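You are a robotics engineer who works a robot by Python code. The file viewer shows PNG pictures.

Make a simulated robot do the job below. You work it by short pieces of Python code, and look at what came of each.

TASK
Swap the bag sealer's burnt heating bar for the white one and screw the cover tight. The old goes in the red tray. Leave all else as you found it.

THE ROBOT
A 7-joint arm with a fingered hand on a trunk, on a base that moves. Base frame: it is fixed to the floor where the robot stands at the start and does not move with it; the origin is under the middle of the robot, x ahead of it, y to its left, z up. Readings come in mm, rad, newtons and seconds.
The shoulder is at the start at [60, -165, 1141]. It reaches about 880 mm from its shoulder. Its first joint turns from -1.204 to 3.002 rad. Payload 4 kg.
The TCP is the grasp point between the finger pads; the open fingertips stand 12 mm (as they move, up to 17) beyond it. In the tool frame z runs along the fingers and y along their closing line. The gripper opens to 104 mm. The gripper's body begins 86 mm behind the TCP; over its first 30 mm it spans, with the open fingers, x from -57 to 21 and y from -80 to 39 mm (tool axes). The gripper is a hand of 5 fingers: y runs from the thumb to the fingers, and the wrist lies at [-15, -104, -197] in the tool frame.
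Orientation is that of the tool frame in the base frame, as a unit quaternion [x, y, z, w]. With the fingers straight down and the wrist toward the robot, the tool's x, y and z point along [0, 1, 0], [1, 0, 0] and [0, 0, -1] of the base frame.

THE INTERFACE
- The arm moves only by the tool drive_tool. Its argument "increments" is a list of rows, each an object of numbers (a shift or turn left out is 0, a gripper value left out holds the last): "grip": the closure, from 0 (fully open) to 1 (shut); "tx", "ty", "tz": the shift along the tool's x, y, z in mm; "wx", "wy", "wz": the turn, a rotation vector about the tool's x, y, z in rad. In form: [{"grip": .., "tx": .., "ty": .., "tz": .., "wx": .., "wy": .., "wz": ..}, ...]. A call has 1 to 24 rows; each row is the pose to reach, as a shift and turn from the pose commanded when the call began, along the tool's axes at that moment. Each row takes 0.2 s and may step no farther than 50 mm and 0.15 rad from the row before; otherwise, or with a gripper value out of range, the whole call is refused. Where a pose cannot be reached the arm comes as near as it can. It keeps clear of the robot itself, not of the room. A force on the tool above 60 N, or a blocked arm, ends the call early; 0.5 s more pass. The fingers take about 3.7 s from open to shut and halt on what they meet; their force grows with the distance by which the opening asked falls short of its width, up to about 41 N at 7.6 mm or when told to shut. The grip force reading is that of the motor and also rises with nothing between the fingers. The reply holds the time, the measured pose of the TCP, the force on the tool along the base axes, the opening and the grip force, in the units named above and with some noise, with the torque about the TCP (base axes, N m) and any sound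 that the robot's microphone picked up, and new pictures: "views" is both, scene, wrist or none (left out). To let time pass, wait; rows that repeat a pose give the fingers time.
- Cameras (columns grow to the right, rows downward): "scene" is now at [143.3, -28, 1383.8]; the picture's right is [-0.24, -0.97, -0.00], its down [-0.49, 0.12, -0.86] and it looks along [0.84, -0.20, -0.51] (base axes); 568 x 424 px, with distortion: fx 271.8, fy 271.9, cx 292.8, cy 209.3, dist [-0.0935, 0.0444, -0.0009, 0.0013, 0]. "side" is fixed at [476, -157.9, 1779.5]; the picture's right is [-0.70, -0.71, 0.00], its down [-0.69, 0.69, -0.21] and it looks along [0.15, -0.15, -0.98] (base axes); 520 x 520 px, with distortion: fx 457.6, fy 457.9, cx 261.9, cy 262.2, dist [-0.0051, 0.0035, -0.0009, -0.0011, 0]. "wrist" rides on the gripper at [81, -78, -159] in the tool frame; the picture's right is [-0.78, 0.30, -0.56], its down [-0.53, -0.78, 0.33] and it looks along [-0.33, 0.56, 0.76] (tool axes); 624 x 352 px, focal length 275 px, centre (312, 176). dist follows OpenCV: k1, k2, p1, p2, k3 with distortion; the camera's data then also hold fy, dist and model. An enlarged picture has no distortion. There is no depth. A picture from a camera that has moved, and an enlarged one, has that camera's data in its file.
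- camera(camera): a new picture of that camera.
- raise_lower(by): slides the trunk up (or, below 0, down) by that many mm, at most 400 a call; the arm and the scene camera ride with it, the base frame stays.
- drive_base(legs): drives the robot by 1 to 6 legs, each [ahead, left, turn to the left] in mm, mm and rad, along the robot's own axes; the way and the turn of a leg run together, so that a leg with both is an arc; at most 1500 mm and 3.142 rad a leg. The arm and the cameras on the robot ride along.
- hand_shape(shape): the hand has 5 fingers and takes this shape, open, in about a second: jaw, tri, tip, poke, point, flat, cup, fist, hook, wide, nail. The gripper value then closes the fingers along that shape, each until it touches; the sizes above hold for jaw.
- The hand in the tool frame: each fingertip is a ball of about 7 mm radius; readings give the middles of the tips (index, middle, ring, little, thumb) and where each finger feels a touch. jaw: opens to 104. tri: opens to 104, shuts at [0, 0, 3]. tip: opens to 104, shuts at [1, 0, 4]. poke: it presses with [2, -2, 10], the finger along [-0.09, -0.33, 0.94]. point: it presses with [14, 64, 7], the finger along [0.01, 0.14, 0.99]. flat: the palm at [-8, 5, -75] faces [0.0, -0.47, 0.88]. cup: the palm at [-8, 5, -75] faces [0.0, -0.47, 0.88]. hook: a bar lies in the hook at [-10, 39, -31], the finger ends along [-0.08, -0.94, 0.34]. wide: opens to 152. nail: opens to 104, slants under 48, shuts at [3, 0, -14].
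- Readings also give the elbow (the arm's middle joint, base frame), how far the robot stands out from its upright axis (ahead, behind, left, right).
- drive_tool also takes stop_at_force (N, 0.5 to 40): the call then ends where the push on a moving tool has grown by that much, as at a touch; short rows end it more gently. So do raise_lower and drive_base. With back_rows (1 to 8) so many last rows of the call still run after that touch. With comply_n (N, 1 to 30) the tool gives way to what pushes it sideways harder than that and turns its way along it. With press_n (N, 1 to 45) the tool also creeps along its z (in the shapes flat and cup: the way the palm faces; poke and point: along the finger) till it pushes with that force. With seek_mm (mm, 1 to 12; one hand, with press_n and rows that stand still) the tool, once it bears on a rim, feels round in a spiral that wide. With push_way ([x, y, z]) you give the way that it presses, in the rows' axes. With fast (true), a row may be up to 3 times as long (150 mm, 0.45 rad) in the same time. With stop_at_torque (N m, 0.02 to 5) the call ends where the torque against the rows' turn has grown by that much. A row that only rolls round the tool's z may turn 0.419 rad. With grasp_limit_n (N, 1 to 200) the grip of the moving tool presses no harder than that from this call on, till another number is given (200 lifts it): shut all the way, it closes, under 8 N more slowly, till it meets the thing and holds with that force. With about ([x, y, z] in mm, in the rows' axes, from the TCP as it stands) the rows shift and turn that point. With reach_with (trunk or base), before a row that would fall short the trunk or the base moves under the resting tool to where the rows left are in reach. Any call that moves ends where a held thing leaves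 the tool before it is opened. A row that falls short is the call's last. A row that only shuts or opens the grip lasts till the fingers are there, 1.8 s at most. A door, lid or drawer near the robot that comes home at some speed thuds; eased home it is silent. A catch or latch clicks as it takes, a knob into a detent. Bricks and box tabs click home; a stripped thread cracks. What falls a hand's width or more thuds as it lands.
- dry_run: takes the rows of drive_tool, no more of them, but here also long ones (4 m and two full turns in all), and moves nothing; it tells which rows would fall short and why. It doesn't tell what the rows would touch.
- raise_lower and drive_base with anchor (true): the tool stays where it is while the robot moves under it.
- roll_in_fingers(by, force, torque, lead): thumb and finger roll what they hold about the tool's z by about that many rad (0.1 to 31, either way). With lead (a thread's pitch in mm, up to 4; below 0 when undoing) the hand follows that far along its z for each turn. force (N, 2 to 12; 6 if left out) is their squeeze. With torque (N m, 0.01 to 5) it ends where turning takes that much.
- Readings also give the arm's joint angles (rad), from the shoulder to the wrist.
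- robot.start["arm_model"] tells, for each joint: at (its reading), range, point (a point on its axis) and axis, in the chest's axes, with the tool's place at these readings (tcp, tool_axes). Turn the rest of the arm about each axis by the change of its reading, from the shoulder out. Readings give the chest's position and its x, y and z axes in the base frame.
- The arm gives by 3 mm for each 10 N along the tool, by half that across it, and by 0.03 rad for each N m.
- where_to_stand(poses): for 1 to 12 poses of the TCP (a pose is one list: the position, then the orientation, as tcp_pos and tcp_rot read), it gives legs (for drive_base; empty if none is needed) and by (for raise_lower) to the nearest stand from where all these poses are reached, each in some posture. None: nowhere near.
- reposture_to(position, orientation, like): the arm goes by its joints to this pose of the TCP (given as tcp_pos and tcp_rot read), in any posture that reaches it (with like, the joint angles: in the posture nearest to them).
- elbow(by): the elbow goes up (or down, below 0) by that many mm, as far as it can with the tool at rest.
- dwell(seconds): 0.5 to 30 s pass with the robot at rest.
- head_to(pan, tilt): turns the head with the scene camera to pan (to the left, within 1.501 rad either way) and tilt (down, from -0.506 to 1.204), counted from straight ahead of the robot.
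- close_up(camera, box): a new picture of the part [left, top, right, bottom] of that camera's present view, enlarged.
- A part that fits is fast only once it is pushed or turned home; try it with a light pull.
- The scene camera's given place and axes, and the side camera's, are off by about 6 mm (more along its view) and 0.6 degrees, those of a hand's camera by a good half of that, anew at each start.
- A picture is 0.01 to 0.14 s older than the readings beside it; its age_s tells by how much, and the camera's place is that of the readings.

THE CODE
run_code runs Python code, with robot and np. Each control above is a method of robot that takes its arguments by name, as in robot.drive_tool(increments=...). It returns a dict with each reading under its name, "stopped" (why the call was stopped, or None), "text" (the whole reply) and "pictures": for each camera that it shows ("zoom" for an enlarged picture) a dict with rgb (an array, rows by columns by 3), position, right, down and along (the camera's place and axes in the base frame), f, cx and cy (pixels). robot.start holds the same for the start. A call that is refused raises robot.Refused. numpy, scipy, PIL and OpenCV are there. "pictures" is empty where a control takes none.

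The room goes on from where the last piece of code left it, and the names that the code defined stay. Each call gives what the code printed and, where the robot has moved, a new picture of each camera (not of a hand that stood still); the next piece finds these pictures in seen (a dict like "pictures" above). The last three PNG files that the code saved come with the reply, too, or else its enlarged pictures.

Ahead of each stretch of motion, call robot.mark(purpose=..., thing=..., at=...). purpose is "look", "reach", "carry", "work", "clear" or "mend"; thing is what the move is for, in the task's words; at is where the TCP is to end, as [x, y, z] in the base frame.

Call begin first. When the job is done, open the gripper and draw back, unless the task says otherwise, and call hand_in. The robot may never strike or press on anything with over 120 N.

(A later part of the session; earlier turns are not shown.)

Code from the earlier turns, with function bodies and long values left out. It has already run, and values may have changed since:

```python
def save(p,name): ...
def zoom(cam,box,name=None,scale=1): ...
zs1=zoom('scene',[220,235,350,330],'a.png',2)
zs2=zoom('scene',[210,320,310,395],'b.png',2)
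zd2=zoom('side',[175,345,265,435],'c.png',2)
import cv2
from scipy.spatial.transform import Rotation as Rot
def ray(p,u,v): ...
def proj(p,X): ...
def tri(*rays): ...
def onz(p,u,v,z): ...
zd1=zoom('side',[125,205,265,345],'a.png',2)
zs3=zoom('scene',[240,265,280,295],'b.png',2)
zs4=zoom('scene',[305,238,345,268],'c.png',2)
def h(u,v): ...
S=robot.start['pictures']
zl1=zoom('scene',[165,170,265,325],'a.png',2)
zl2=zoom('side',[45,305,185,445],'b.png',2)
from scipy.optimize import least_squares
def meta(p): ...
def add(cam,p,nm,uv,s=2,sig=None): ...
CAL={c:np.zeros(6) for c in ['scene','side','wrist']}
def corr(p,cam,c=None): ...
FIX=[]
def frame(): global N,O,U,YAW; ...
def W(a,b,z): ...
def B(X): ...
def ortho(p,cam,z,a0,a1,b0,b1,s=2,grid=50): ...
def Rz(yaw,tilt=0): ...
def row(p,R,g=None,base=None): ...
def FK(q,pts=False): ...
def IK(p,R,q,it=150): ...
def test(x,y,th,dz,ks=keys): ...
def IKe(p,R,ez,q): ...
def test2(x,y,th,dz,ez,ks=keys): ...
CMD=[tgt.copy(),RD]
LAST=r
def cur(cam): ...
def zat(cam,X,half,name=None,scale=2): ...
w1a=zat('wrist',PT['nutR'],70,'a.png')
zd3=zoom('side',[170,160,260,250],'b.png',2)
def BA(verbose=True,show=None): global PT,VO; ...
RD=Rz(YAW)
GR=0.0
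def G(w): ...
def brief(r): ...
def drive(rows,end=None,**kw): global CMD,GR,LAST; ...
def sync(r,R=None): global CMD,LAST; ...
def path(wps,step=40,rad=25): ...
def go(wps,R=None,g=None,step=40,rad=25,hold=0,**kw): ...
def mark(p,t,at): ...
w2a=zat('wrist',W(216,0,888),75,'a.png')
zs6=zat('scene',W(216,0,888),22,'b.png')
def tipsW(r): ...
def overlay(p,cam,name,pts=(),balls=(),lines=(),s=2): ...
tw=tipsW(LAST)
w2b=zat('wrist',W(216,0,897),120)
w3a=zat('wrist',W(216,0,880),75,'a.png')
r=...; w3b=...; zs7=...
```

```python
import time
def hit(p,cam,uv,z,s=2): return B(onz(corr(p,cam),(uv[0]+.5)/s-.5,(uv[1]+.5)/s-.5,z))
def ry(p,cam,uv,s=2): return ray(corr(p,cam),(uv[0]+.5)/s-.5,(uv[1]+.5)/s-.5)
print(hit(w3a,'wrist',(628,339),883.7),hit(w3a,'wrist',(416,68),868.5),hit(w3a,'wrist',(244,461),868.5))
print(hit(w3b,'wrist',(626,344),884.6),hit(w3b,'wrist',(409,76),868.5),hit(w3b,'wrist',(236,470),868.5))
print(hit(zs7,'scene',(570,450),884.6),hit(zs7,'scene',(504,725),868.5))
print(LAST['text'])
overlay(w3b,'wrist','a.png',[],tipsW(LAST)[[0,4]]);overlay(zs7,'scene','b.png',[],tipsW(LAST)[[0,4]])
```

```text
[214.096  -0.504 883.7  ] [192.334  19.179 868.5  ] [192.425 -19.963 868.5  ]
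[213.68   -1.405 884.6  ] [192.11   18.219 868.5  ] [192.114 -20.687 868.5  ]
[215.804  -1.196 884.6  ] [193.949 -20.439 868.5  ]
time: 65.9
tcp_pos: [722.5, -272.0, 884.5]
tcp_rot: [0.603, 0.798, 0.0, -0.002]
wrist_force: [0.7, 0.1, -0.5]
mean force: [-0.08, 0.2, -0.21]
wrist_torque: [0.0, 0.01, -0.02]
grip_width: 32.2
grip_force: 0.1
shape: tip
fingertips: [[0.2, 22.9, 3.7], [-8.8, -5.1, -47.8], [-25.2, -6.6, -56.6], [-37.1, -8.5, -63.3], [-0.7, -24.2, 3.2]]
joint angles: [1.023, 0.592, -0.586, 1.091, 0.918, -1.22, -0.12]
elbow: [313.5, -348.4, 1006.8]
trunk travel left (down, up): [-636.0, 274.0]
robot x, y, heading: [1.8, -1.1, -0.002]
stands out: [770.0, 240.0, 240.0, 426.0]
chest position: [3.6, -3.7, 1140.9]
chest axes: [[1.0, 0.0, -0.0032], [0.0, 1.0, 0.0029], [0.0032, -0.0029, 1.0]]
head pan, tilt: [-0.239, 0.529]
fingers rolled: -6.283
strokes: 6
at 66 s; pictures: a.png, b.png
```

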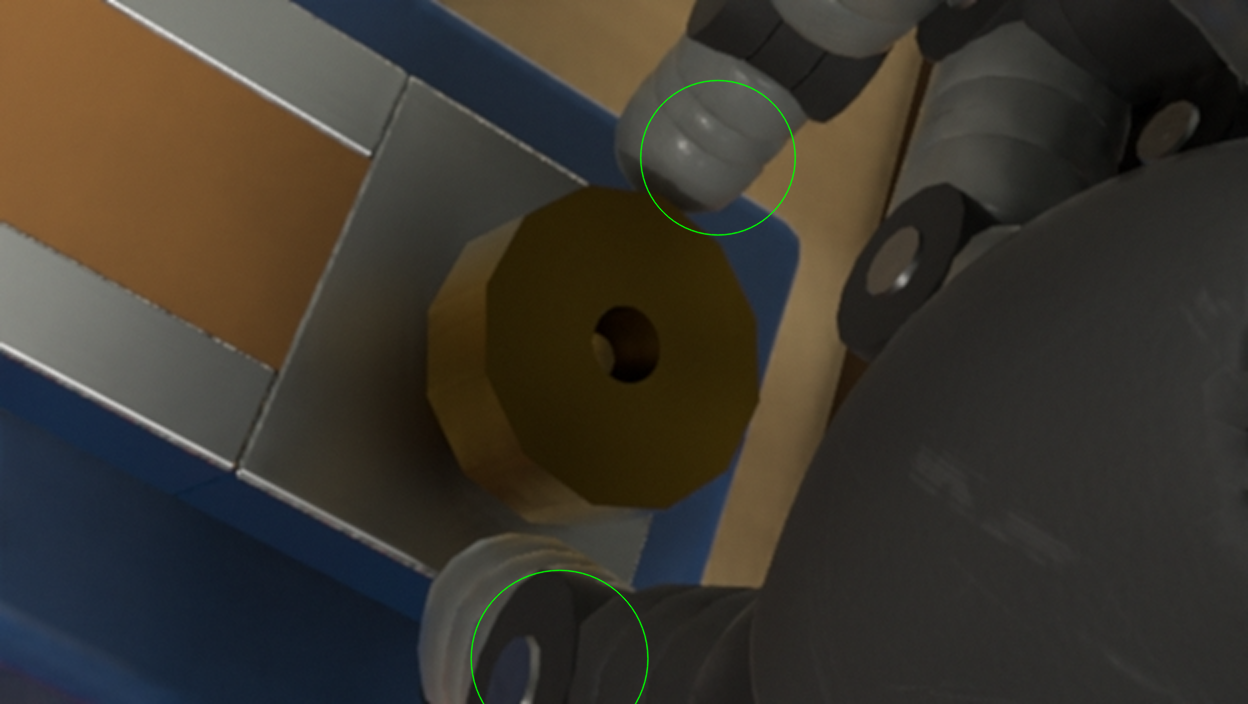

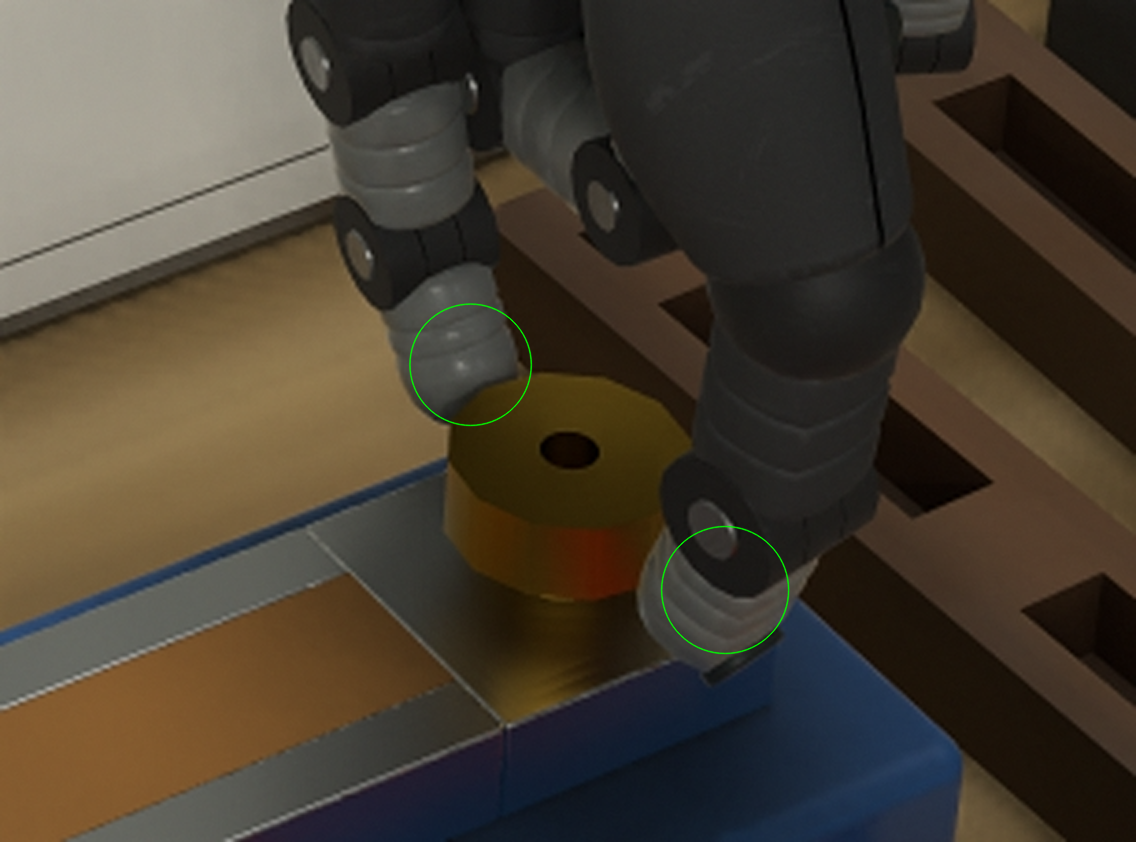

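```python
def camR(p): return Rot.from_matrix(np.stack([p['right'],p['down'],p['along']],1))
R0_=Rot.from_quat(robot.start['tcp_rot']);p0_=np.array(robot.start['tcp_pos'])
HE_t=R0_.inv().apply(S['wrist']['position']-p0_);HE_R=R0_.inv()*camR(S['wrist']);print(HE_t,HE_R.as_matrix().T)
def tcp_of(p):
    R=camR(p)*HE_R.inv();return p['position']-R.apply(HE_t),R
for p in (w1a,w2a,w2b,w3a,w3b,seen['wrist']):
    t,R=tcp_of(p);print(B(t),(RD.inv()*R).as_rotvec())
q=np.array(LAST['joint angles']);p,R=FK(q);print(B(np.array(LAST['chest axes']).T@p+LAST['chest position']))
```

```text
[  82.348  -78.4   -158.168] [[-0.775  0.297 -0.558]
 [-0.535 -0.777  0.33 ]
 [-0.335  0.555  0.761]]
[216.641 -20.133 973.202] [-0.002  0.007 -0.004]
[218.227  -0.618 902.216] [-0.001  0.004 -0.003]
[218.227  -0.618 902.216] [-0.001  0.004 -0.003]
[216.091  -0.938 882.203] [-0.003  0.007 -0.004]
[218.549  -1.217 882.706] [0.    0.005 0.006]
[218.549  -1.217 882.706] [0.    0.005 0.006]
[214.686  -0.854 885.898]
at 66 s; pictures: none, as the robot has not moved
```

```python
HEt=np.array([81.,-78,-159]);HER=Rot.from_rotvec([-.001,.002,-.001])*HE_R*Rot.from_rotvec(CAL['wrist'][3:])
def toolcam(p,t=None):
    q=dict(p);q['position']=HET if t is None else t;q['right'],q['down'],q['along']=HER.as_matrix().T;return q
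TO=[(w2a,(758,66),[1.2,29,4.2]),(w3a,(675,104),[.3,25.8,3.9]),(w3b,(688,139),[.2,22.9,3.7])]
t0=HEt+HER.apply(CAL['wrist'][:3])
s=least_squares(lambda t:np.r_[np.concatenate([(proj(toolcam(p,t),X)[0]-h(*uv))/5.5/.3 for p,uv,X in TO]),(t-t0)/2],t0);HET=s.x;print(t0,HET,s.fun)
def thit(p,uv,z,s=2): return onz(toolcam(p),(uv[0]+.5)/s-.5,(uv[1]+.5)/s-.5,z)
for z in (-3,-1.5,0): print('w3a',thit(w3a,(628,339),z),'w3b',thit(w3b,(626,344),z))
print('w2a',thit(w2a,(573,388),19))
for p,a,b,z in((w2a,(385,129),(213,503),34),(w3a,(416,68),(244,461),13.7),(w3b,(409,76),(236,470),14.7)):
    A_,B_=thit(p,a,z),thit(p,b,z);print(A_,B_,np.linalg.norm(A_-B_))
```

```text
[  81.102  -76.566 -163.03 ] [  80.124  -77.842 -162.973] [-2.464 -0.61   0.508 -0.564  1.947  1.275 -0.489 -0.638  0.028]
w3a [ 0.476 -0.595 -3.   ] w3b [ 3.146 -1.073 -3.   ]
w3a [-0.271  0.13  -1.5  ] w3b [ 2.424 -0.353 -1.5  ]
w3a [-1.017  0.854  0.   ] w3b [1.702 0.367 0.   ]
w2a [-0.093 -1.143 19.   ]
[21.736 18.722 34.   ] [ 21.752 -20.767  34.   ] 39.489275180776104
[21.52  19.812 13.7  ] [ 21.517 -19.422  13.7  ] 39.23388310413402
[24.25  19.233 14.7  ] [ 23.972 -19.935  14.7  ] 39.16976400650427
at 66 s; pictures: none, as the robot has not moved
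```

```python
t_=time.time()
r=robot.roll_in_fingers(by=-25,force=7,lead=-1.0);brief(r);sync(r,RD);print(time.time()-t_)
WB=[222,180,372,265]
w4=zoom('wrist',WB,'a.png',2)
zs8=zat('scene',W(216,0,888),22,'b.png')
```

```text
t 131.0 B [215.9  -2.7 886.7] rot [-0.    -0.007 -0.341] F [-0.4  0.6 -0.3] T [0.03, 0.0, -0.02] w 30.6 gf 0.1 tips [0.2, 22.9, 3.7] [-0.7, -24.2, 3.2] stop None
    mean force: [0.25, -0.38, -0.38]
    fingers rolled: -7.679
    strokes: 7
58.586467027664185
at 131 s; pictures: scene, wrist, side, a.png, b.png
```

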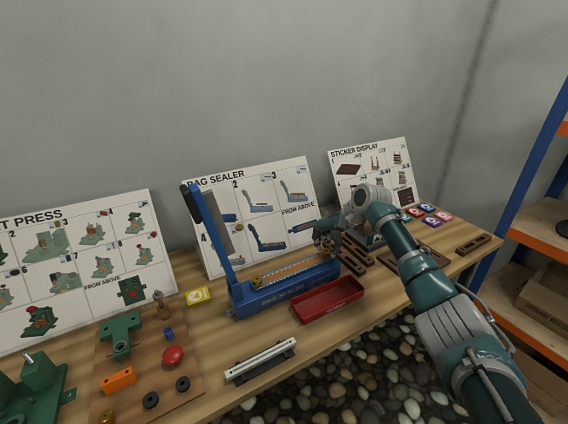

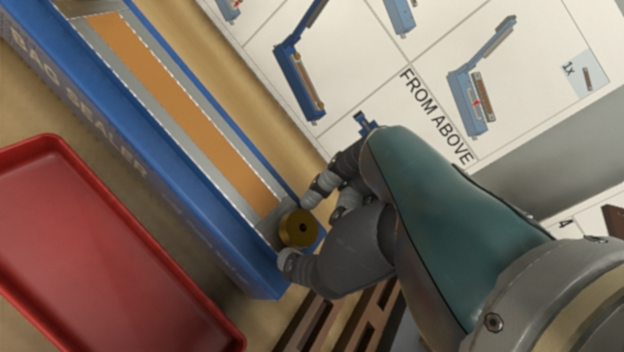

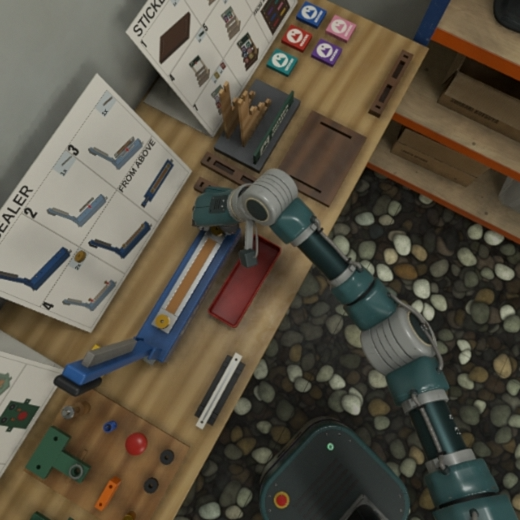

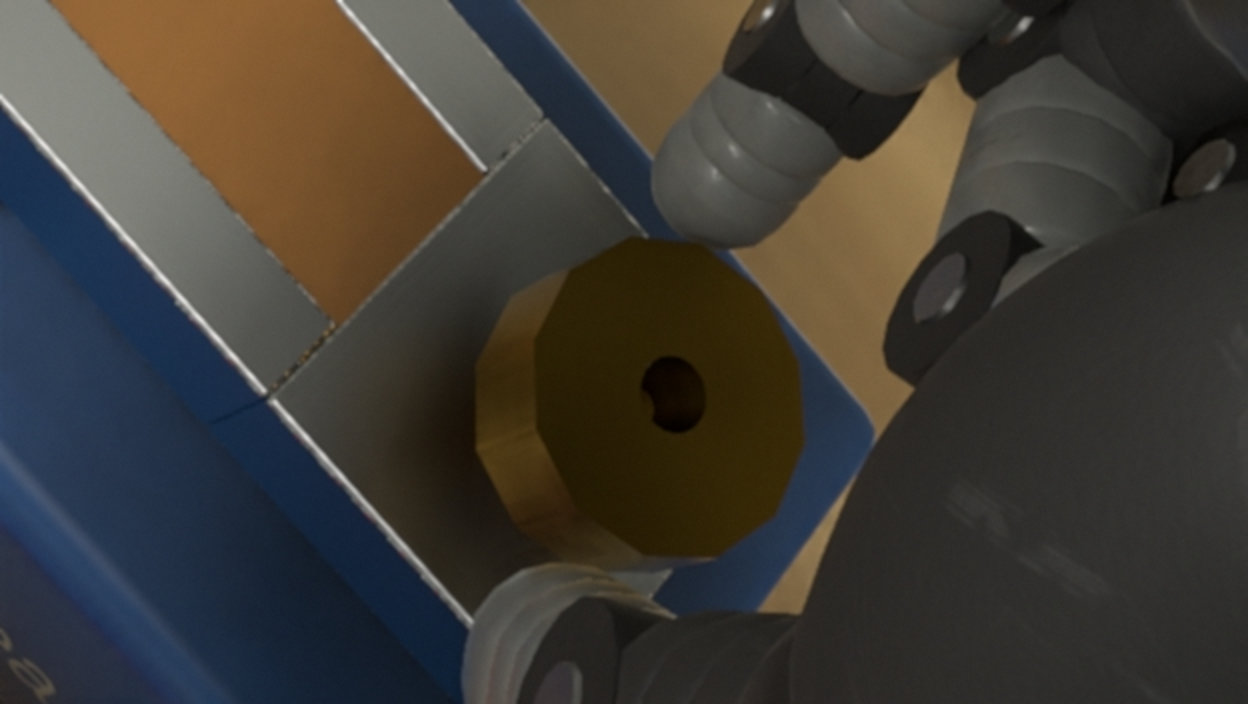

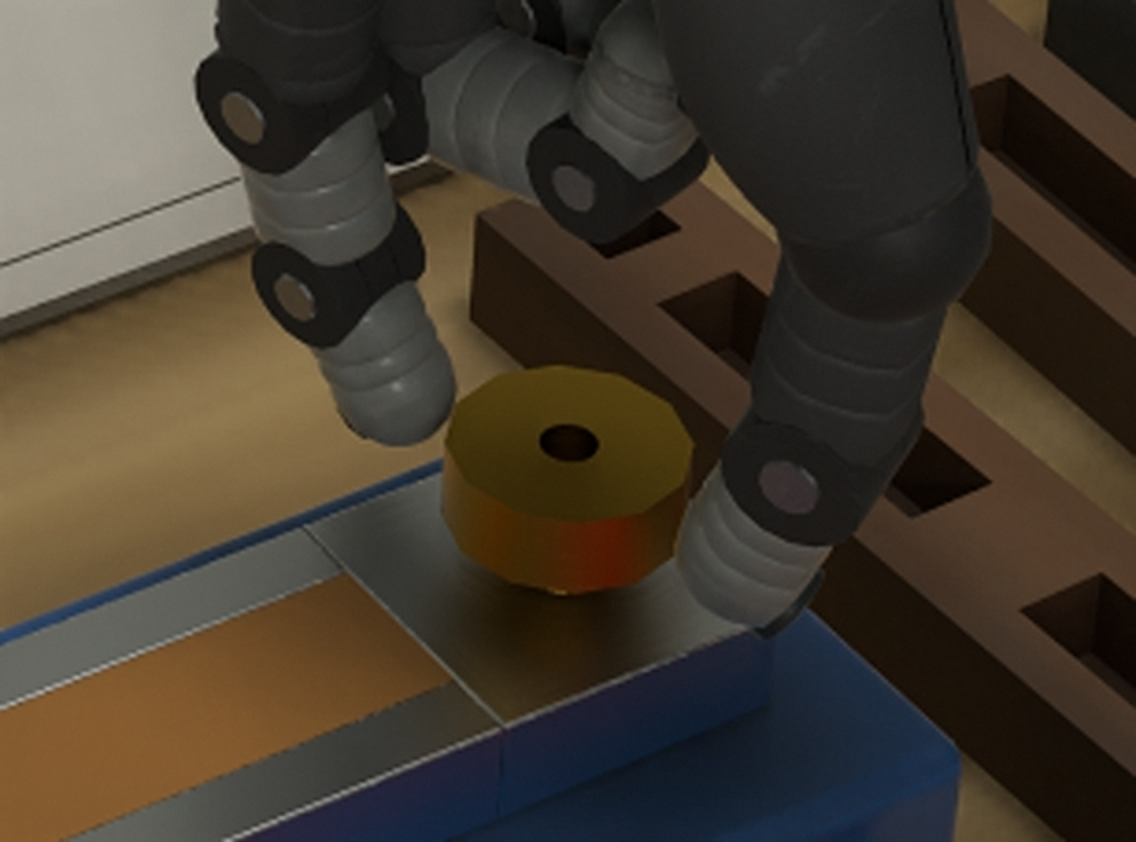

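```python
for z in(-3,-1.5,0):print(thit(w4,(673,394),z))
A_,B_=thit(w4,(545,118),16),thit(w4,(271,397),16);print(A_,B_,np.linalg.norm(A_-B_))
r=robot.roll_in_fingers(by=-6.28,force=6,lead=-1.0);brief(r);sync(r)
SB_R=None
w5=zoom('wrist',WB,'a.png',2)
zs9=zat('scene',W(216,0,888),22,'b.png')
```

```text
[ 1.886 -1.849 -3.   ]
[ 1.152 -1.136 -1.5  ]
[ 0.419 -0.424  0.   ]
[14.877 24.857 16.   ] [ 27.756 -11.756  16.   ] 38.811708089706244
t 202.3 B [217.3  -1.1 887.8] rot [-0.013 -0.018 -0.334] F [-0.3 -0.3  0. ] T [0.0, 0.0, -0.01] w 29.7 gf 0.2 tips [-0.5, 23.8, 4.4] [-0.7, -24.2, 3.2] stop None
    mean force: [-0.13, 0.25, -0.16]
    fingers rolled: -6.283
    strokes: 8
at 202 s; pictures: scene, wrist, side, a.png, b.png
```

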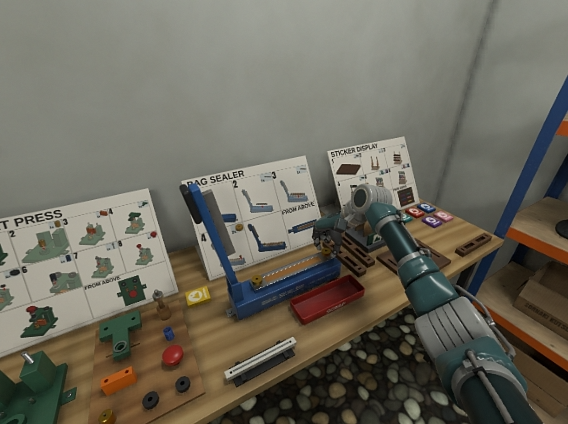

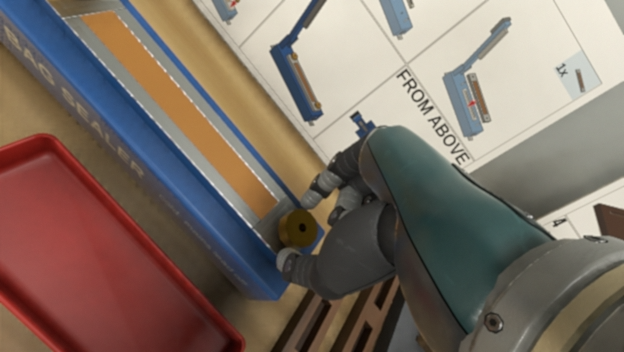

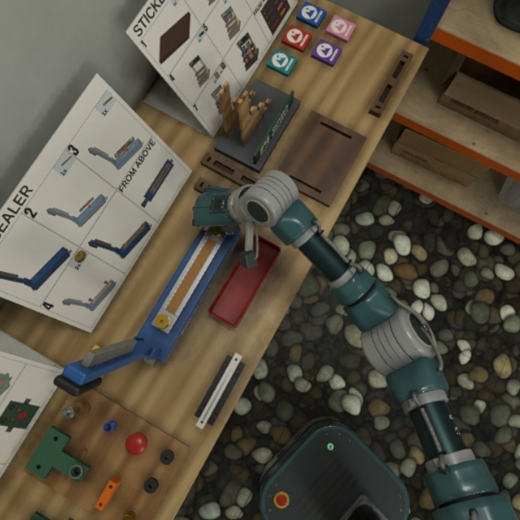

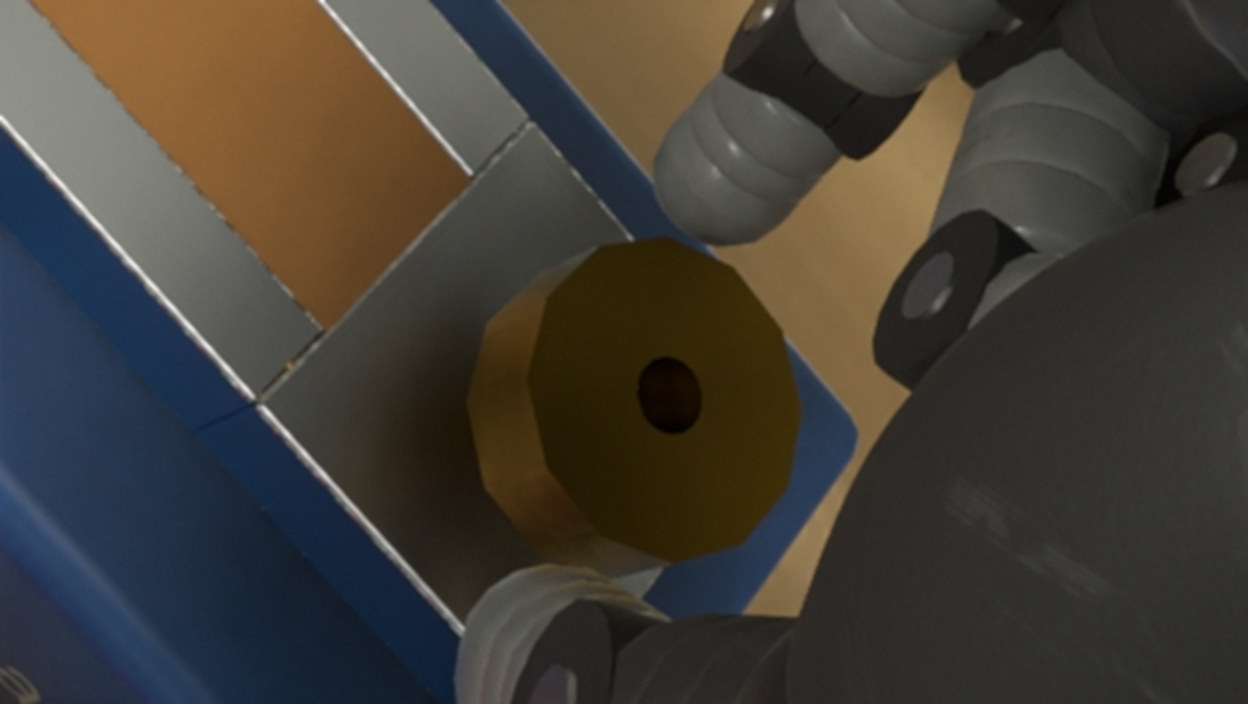

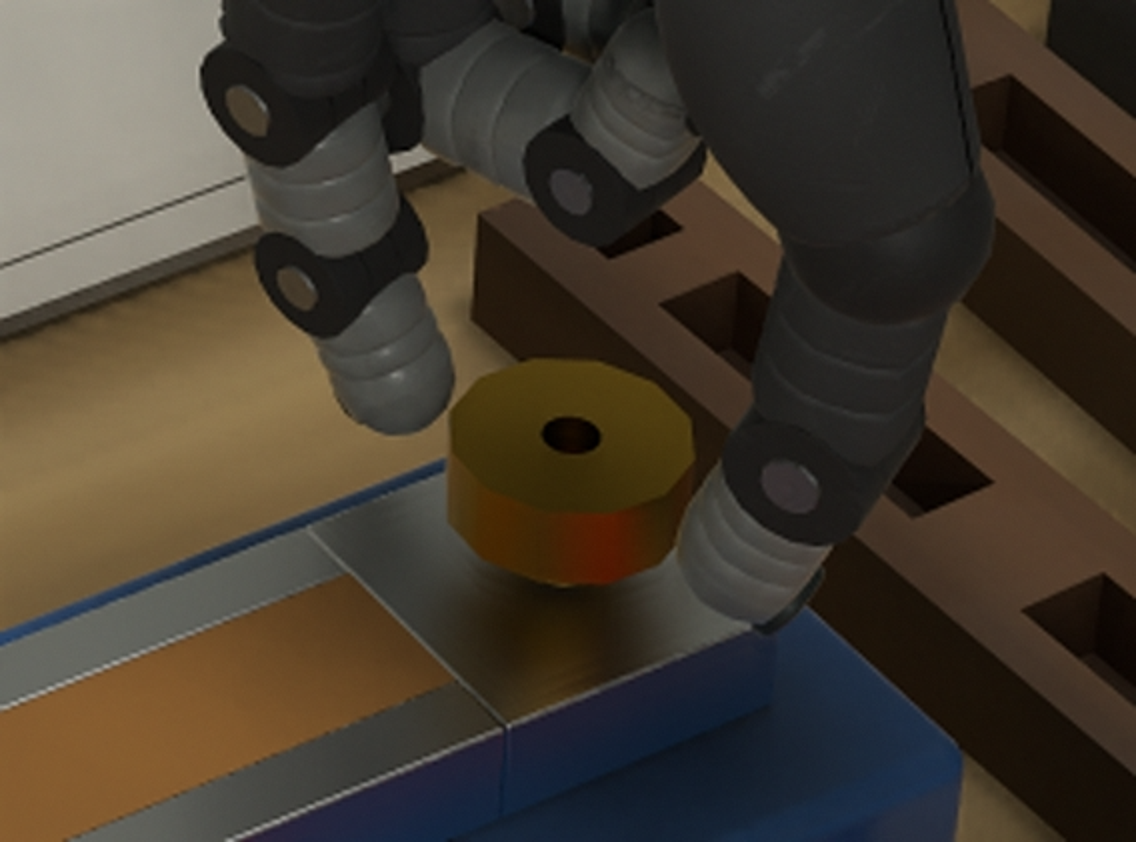

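```python
def tilt(r):
    z=Rot.from_quat(r['tcp_rot']).apply([0,0,1]);return np.array([z@U,z@N])
def undo(n,ab,force=8):
    for i in range(n):
        r=robot.roll_in_fingers(by=-6.28,force=force,lead=-1.0);brief(r);sync(r)
        print('tilt',tilt(r))
        if r['stopped'] or r['grip_force']>1.5 or np.linalg.norm(tilt(r))>0.045 or np.linalg.norm(B(r['tcp_pos'])[:2]-ab)>4.5: break
    return r
r=undo(3,[216,-1])
w6=zoom('wrist',WB,'a.png',2)
zs10=zat('scene',W(216,0,888),22,'b.png')
```

```text
t 255.9 B [216.4  -0.6 892.5] rot [-0.011 -0.012 -0.323] F [-0.7  0.5 -0.5] T [0.01, 0.04, -0.03] w 22.3 gf 3.4 tips [-0.5, 18.1, 3.5] [-1.0, -20.0, 3.5] stop it has come off its thread and is still held
    touch: [[-0.5, 13.1, 3.9], -, -, -, [-1.7, -13.7, 2.9]]
    fingers rolled: -6.283
    strokes: 6
tilt [0.01  0.013]
at 256 s; pictures: scene, wrist, side, a.png, b.png
```

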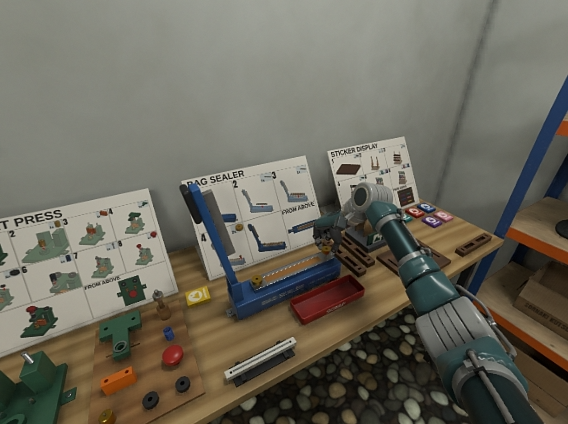

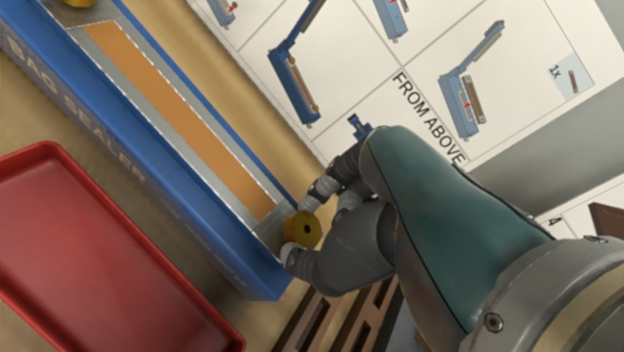

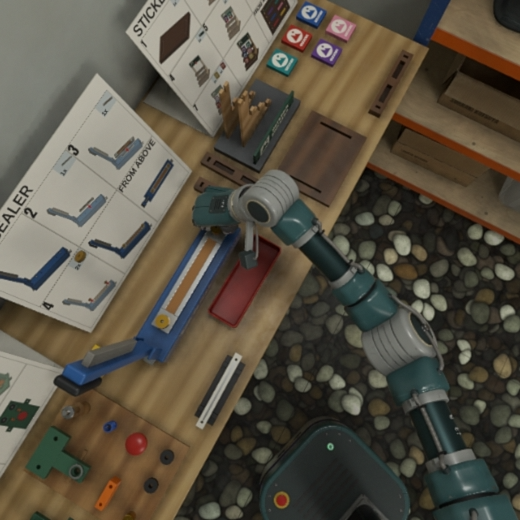

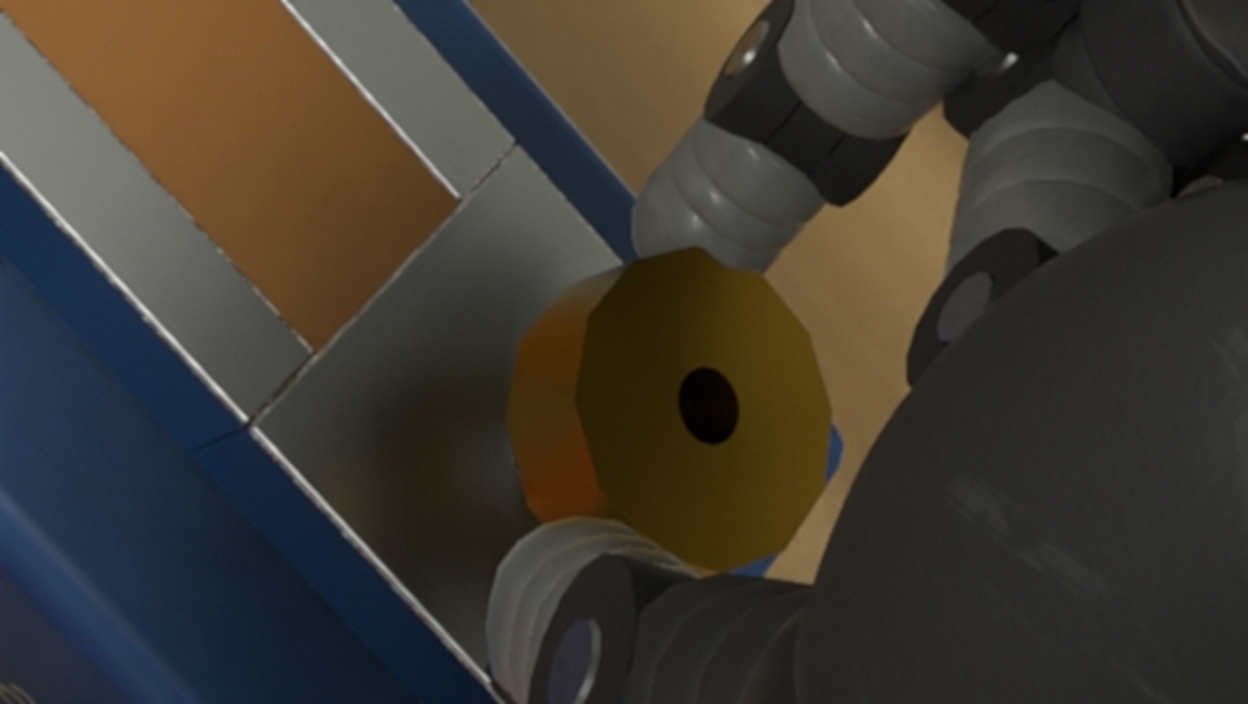

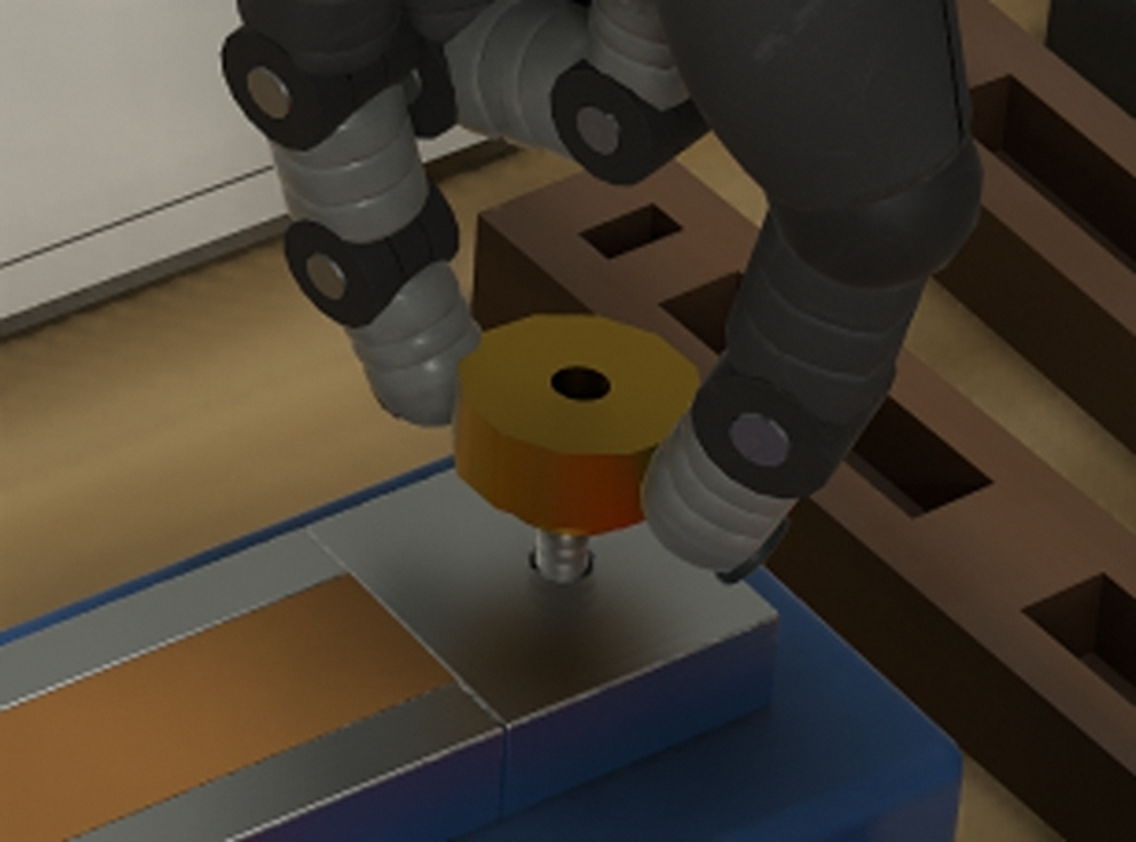

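```python
print('top',B(tri(ry(zs4,'scene',(481,115)),ry(zd3,'side',(269,316)),ry(w1a,'wrist',(1104,55)))[0]))
print('bot',B(tri(ry(zs4,'scene',(474,228)),ry(zd3,'side',(273,344)),ry(w1a,'wrist',(1044,88)))[0]))
def zon(p,cam,uv,X):
    return tri(ry(p,cam,uv),(np.array(X,float),np.array([0,0,1.])))
print('cover bottom',zon(zs3,'scene',(423,803),PT['covLfront']),zon(zs4,'scene',(794,647),PT['covRfront']))
print('bar bottom',zon(zs2,'scene',(217,673),PT['c4']),zon(zs2,'scene',(953,263),PT['c2']))
print('tray',[B(tri(ry(zs1,'scene',a),ry(zd1,'side',b))[0]) for a,b in [((614,568),(619,793)),((718,730),(820,908)),((1115,345),(968,216))]])
print('rest',B(tri(ry(zs2,'scene',(310,733)),ry(zd2,'side',(432,931)))[0]))
for nm,a,b in [('padlow',(682,437),(682,268)),('padtop',(553,108),(364,369)),('bracket',(711,598),(812,319)),('levertop',(484,103),(295,520))]: print(nm,B(tri(ry(zl1,'scene',a),ry(zl2,'side',b))[0]))
Rt=RD*Rot.from_rotvec([-.013,-.018,-.334]);pt=W(216.5,-1.5,887.5)
for nm,uv in [('PIP',(247,111)),('DIP',(297,288)),('thumbIP',(790,487)),('thumbMCP',(870,262))]:
    o,d=ry(zs9,'scene',uv);o=Rt.inv().apply(o-pt);d=Rt.inv().apply(d);x0=9 if nm!='thumbMCP' else 0;print(nm,o+d*(x0-o[0])/d[0])
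def nutfit(p,verts,hole,x0=None):
    q=toolcam(p);n=len(verts)
    def f(x):
        R=Rot.from_rotvec([x[3],x[4],0]);nrm=R.apply([0,0,1]);r=[]
        for uv in verts:
            o,d=ray(q,*h(*uv));X=o+d*((x[:3]-o)@nrm)/(d@nrm);r.append(np.linalg.norm(X-x[:3])-RN)
        o,d=ray(q,*h(*hole));r+=list(np.cross(x[:3]-o,d)*2)
        return np.array(r)
    s=least_squares(f,np.zeros(5) if x0 is None else x0,x_scale=[1,1,1,.05,.05]);return s.x,np.abs(s.fun).max()
RN=14.0
print(nutfit(w5,[(668,237),(733,267),(783,333),(801,412),(787,489),(743,543),(676,562),(604,535),(546,466),(527,380),(548,295),(599,247)],(670,395)))
print(nutfit(w6,[(697,246),(762,275),(813,341),(832,420),(820,499),(779,553),(721,572),(575,385),(590,305),(637,257)],(708,405)))
```

```text
top [286.093 109.565 818.247]
bot [287.026 111.353 798.561]
cover bottom (array([640.078, -53.055, 854.987]), [0.2, 0.2]) (array([ 708.106, -289.626,  854.752]), [0.05, 0.05])
bar bottom (array([459.66 ,  30.991, 814.529]), [0.07, 0.07]) (array([ 505.902, -125.006,  813.291]), [0.29, 0.29])
tray [array([ 62.428, -62.946, 828.763]), array([  60.77 , -127.454,  828.496]), array([255.921, -65.269, 826.229])]
rest [-133.549 -184.016  804.158]
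padlow [-45.574  -5.901 992.884]
padtop [ -73.693   -5.651 1154.684]
bracket [-47.771 -21.675 914.023]
levertop [ -98.764  -13.517 1166.32 ]
PIP [  9.     40.842 -29.947]
DIP [ 9.    32.95  -8.658]
thumbIP [  9.    -32.705 -15.639]
thumbMCP [  0.    -34.647 -41.922]
(array([0.006, 0.025, 1.412, 0.011, 0.013]), np.float64(0.07859760181084496))
(array([-3.033,  0.353, -0.114,  0.044,  0.071]), np.float64(0.15852975047913098))
at 256 s; pictures: none, as the robot has not moved
```

```python
RN_=RD*Rot.from_rotvec([0,0,-.33])
PARK_R=(22,-98)
mark('carry','right thumb nut to the bench',W(*PARK_R,813))
b0=B(CMD[0])
r=go([W(b0[0],b0[1],925),W(*PARK_R,900),W(*PARK_R,820)],RN_,step=26,rad=20)
w7=zoom('wrist',WB,'a.png',2)
zs11=zat('scene',W(*PARK_R,815),26,'b.png')
```

```text
t 258.0 B [100.1 -58.9 910. ] rot [-0.01  -0.013 -0.322] F [ 0.2  0.3 -0.2] T [-0.04, -0.01, 0.0] w 1.7 gf 0.1 tips [1.1, 9.3, 4.3] [0.6, -7.4, 2.2] stop stopped in row 9: the held thing left the tool; the commanded pose is now the measured one
    joints allow a turn about the tool's z of: [1.571, -1.745]
    stopped in row 9: the held thing left the tool; the commanded pose is now the measured one
at 258 s; pictures: scene, wrist, side, a.png, b.png
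```

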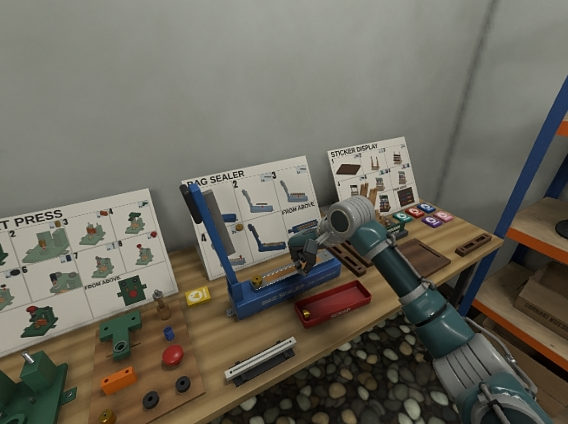

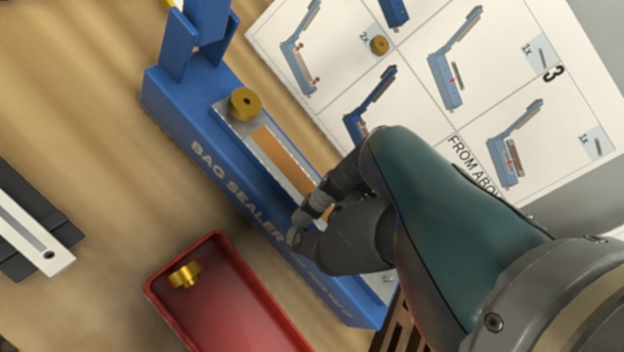

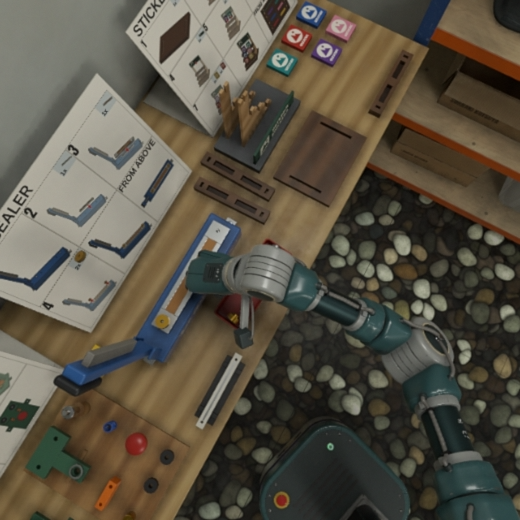

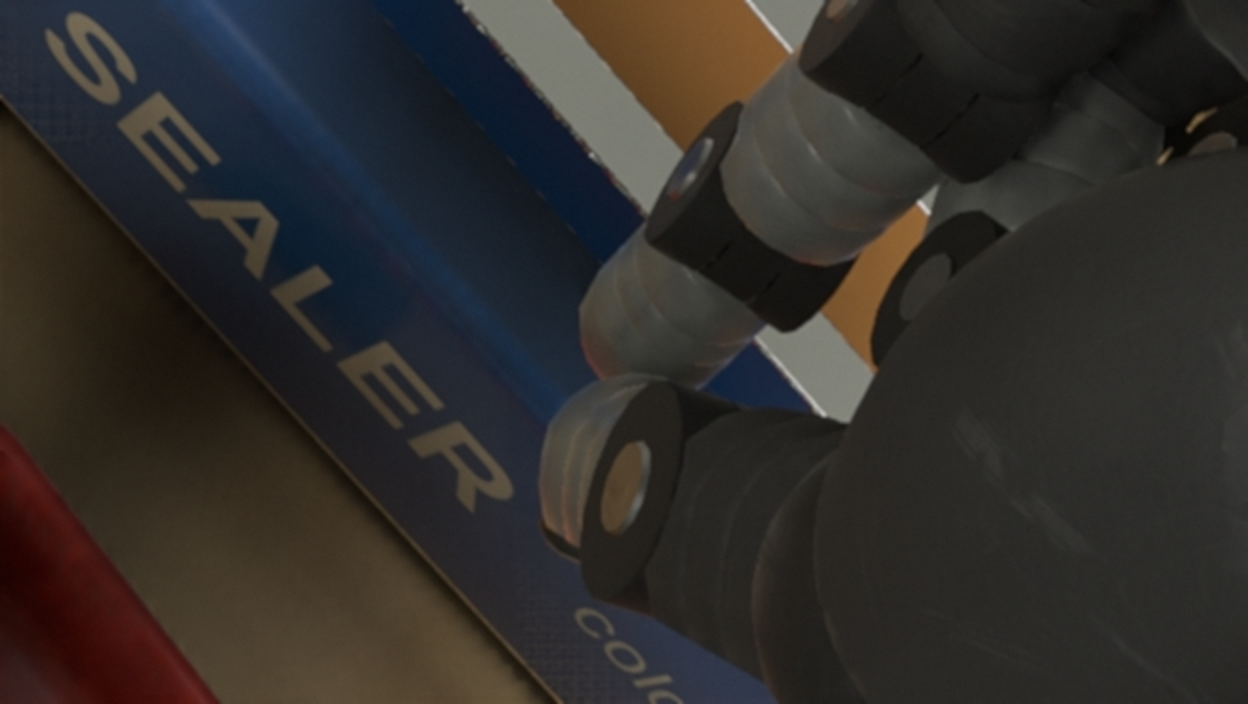

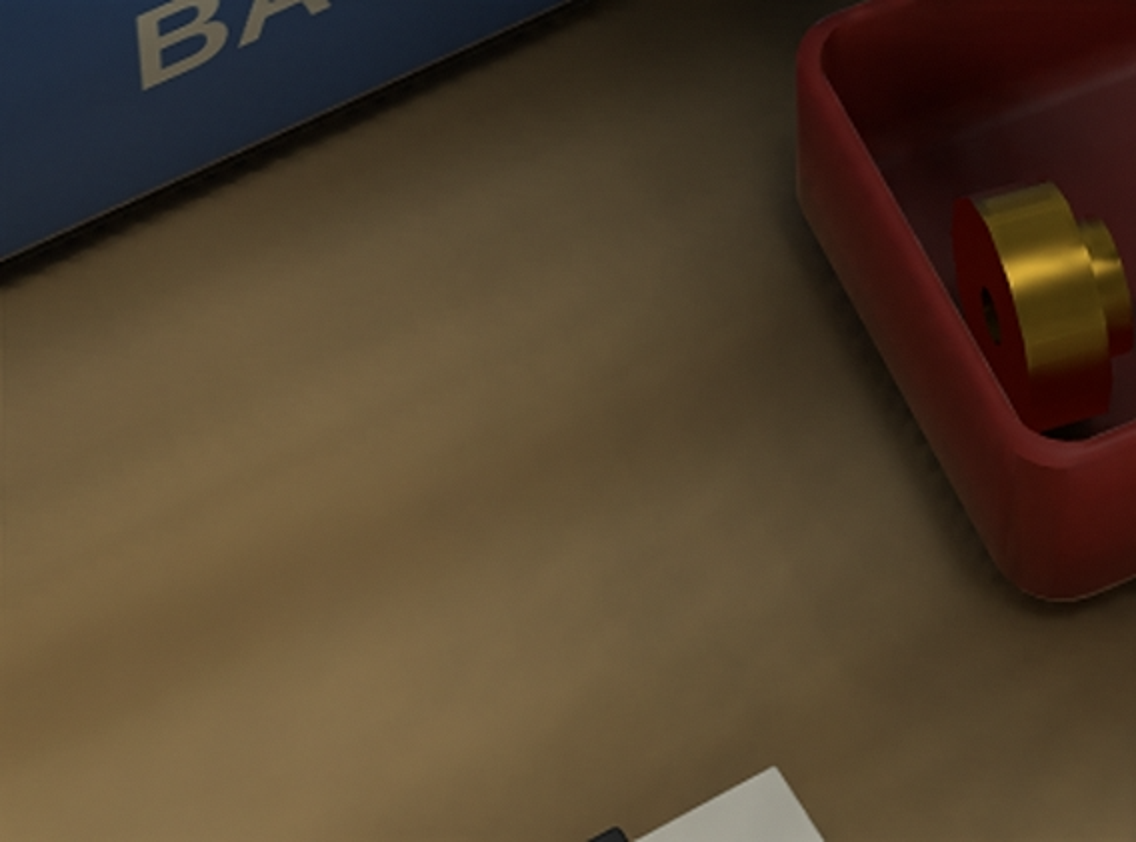

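```python
w8=zoom('wrist',[115,225,265,310],'a.png',2)
zs12=zat('scene',W(85,-105,815),22,'b.png')
zs13=zoom('scene',[270,255,390,345],'c.png',2)
```

```text
at 258 s; pictures: a.png, b.png, c.png
```

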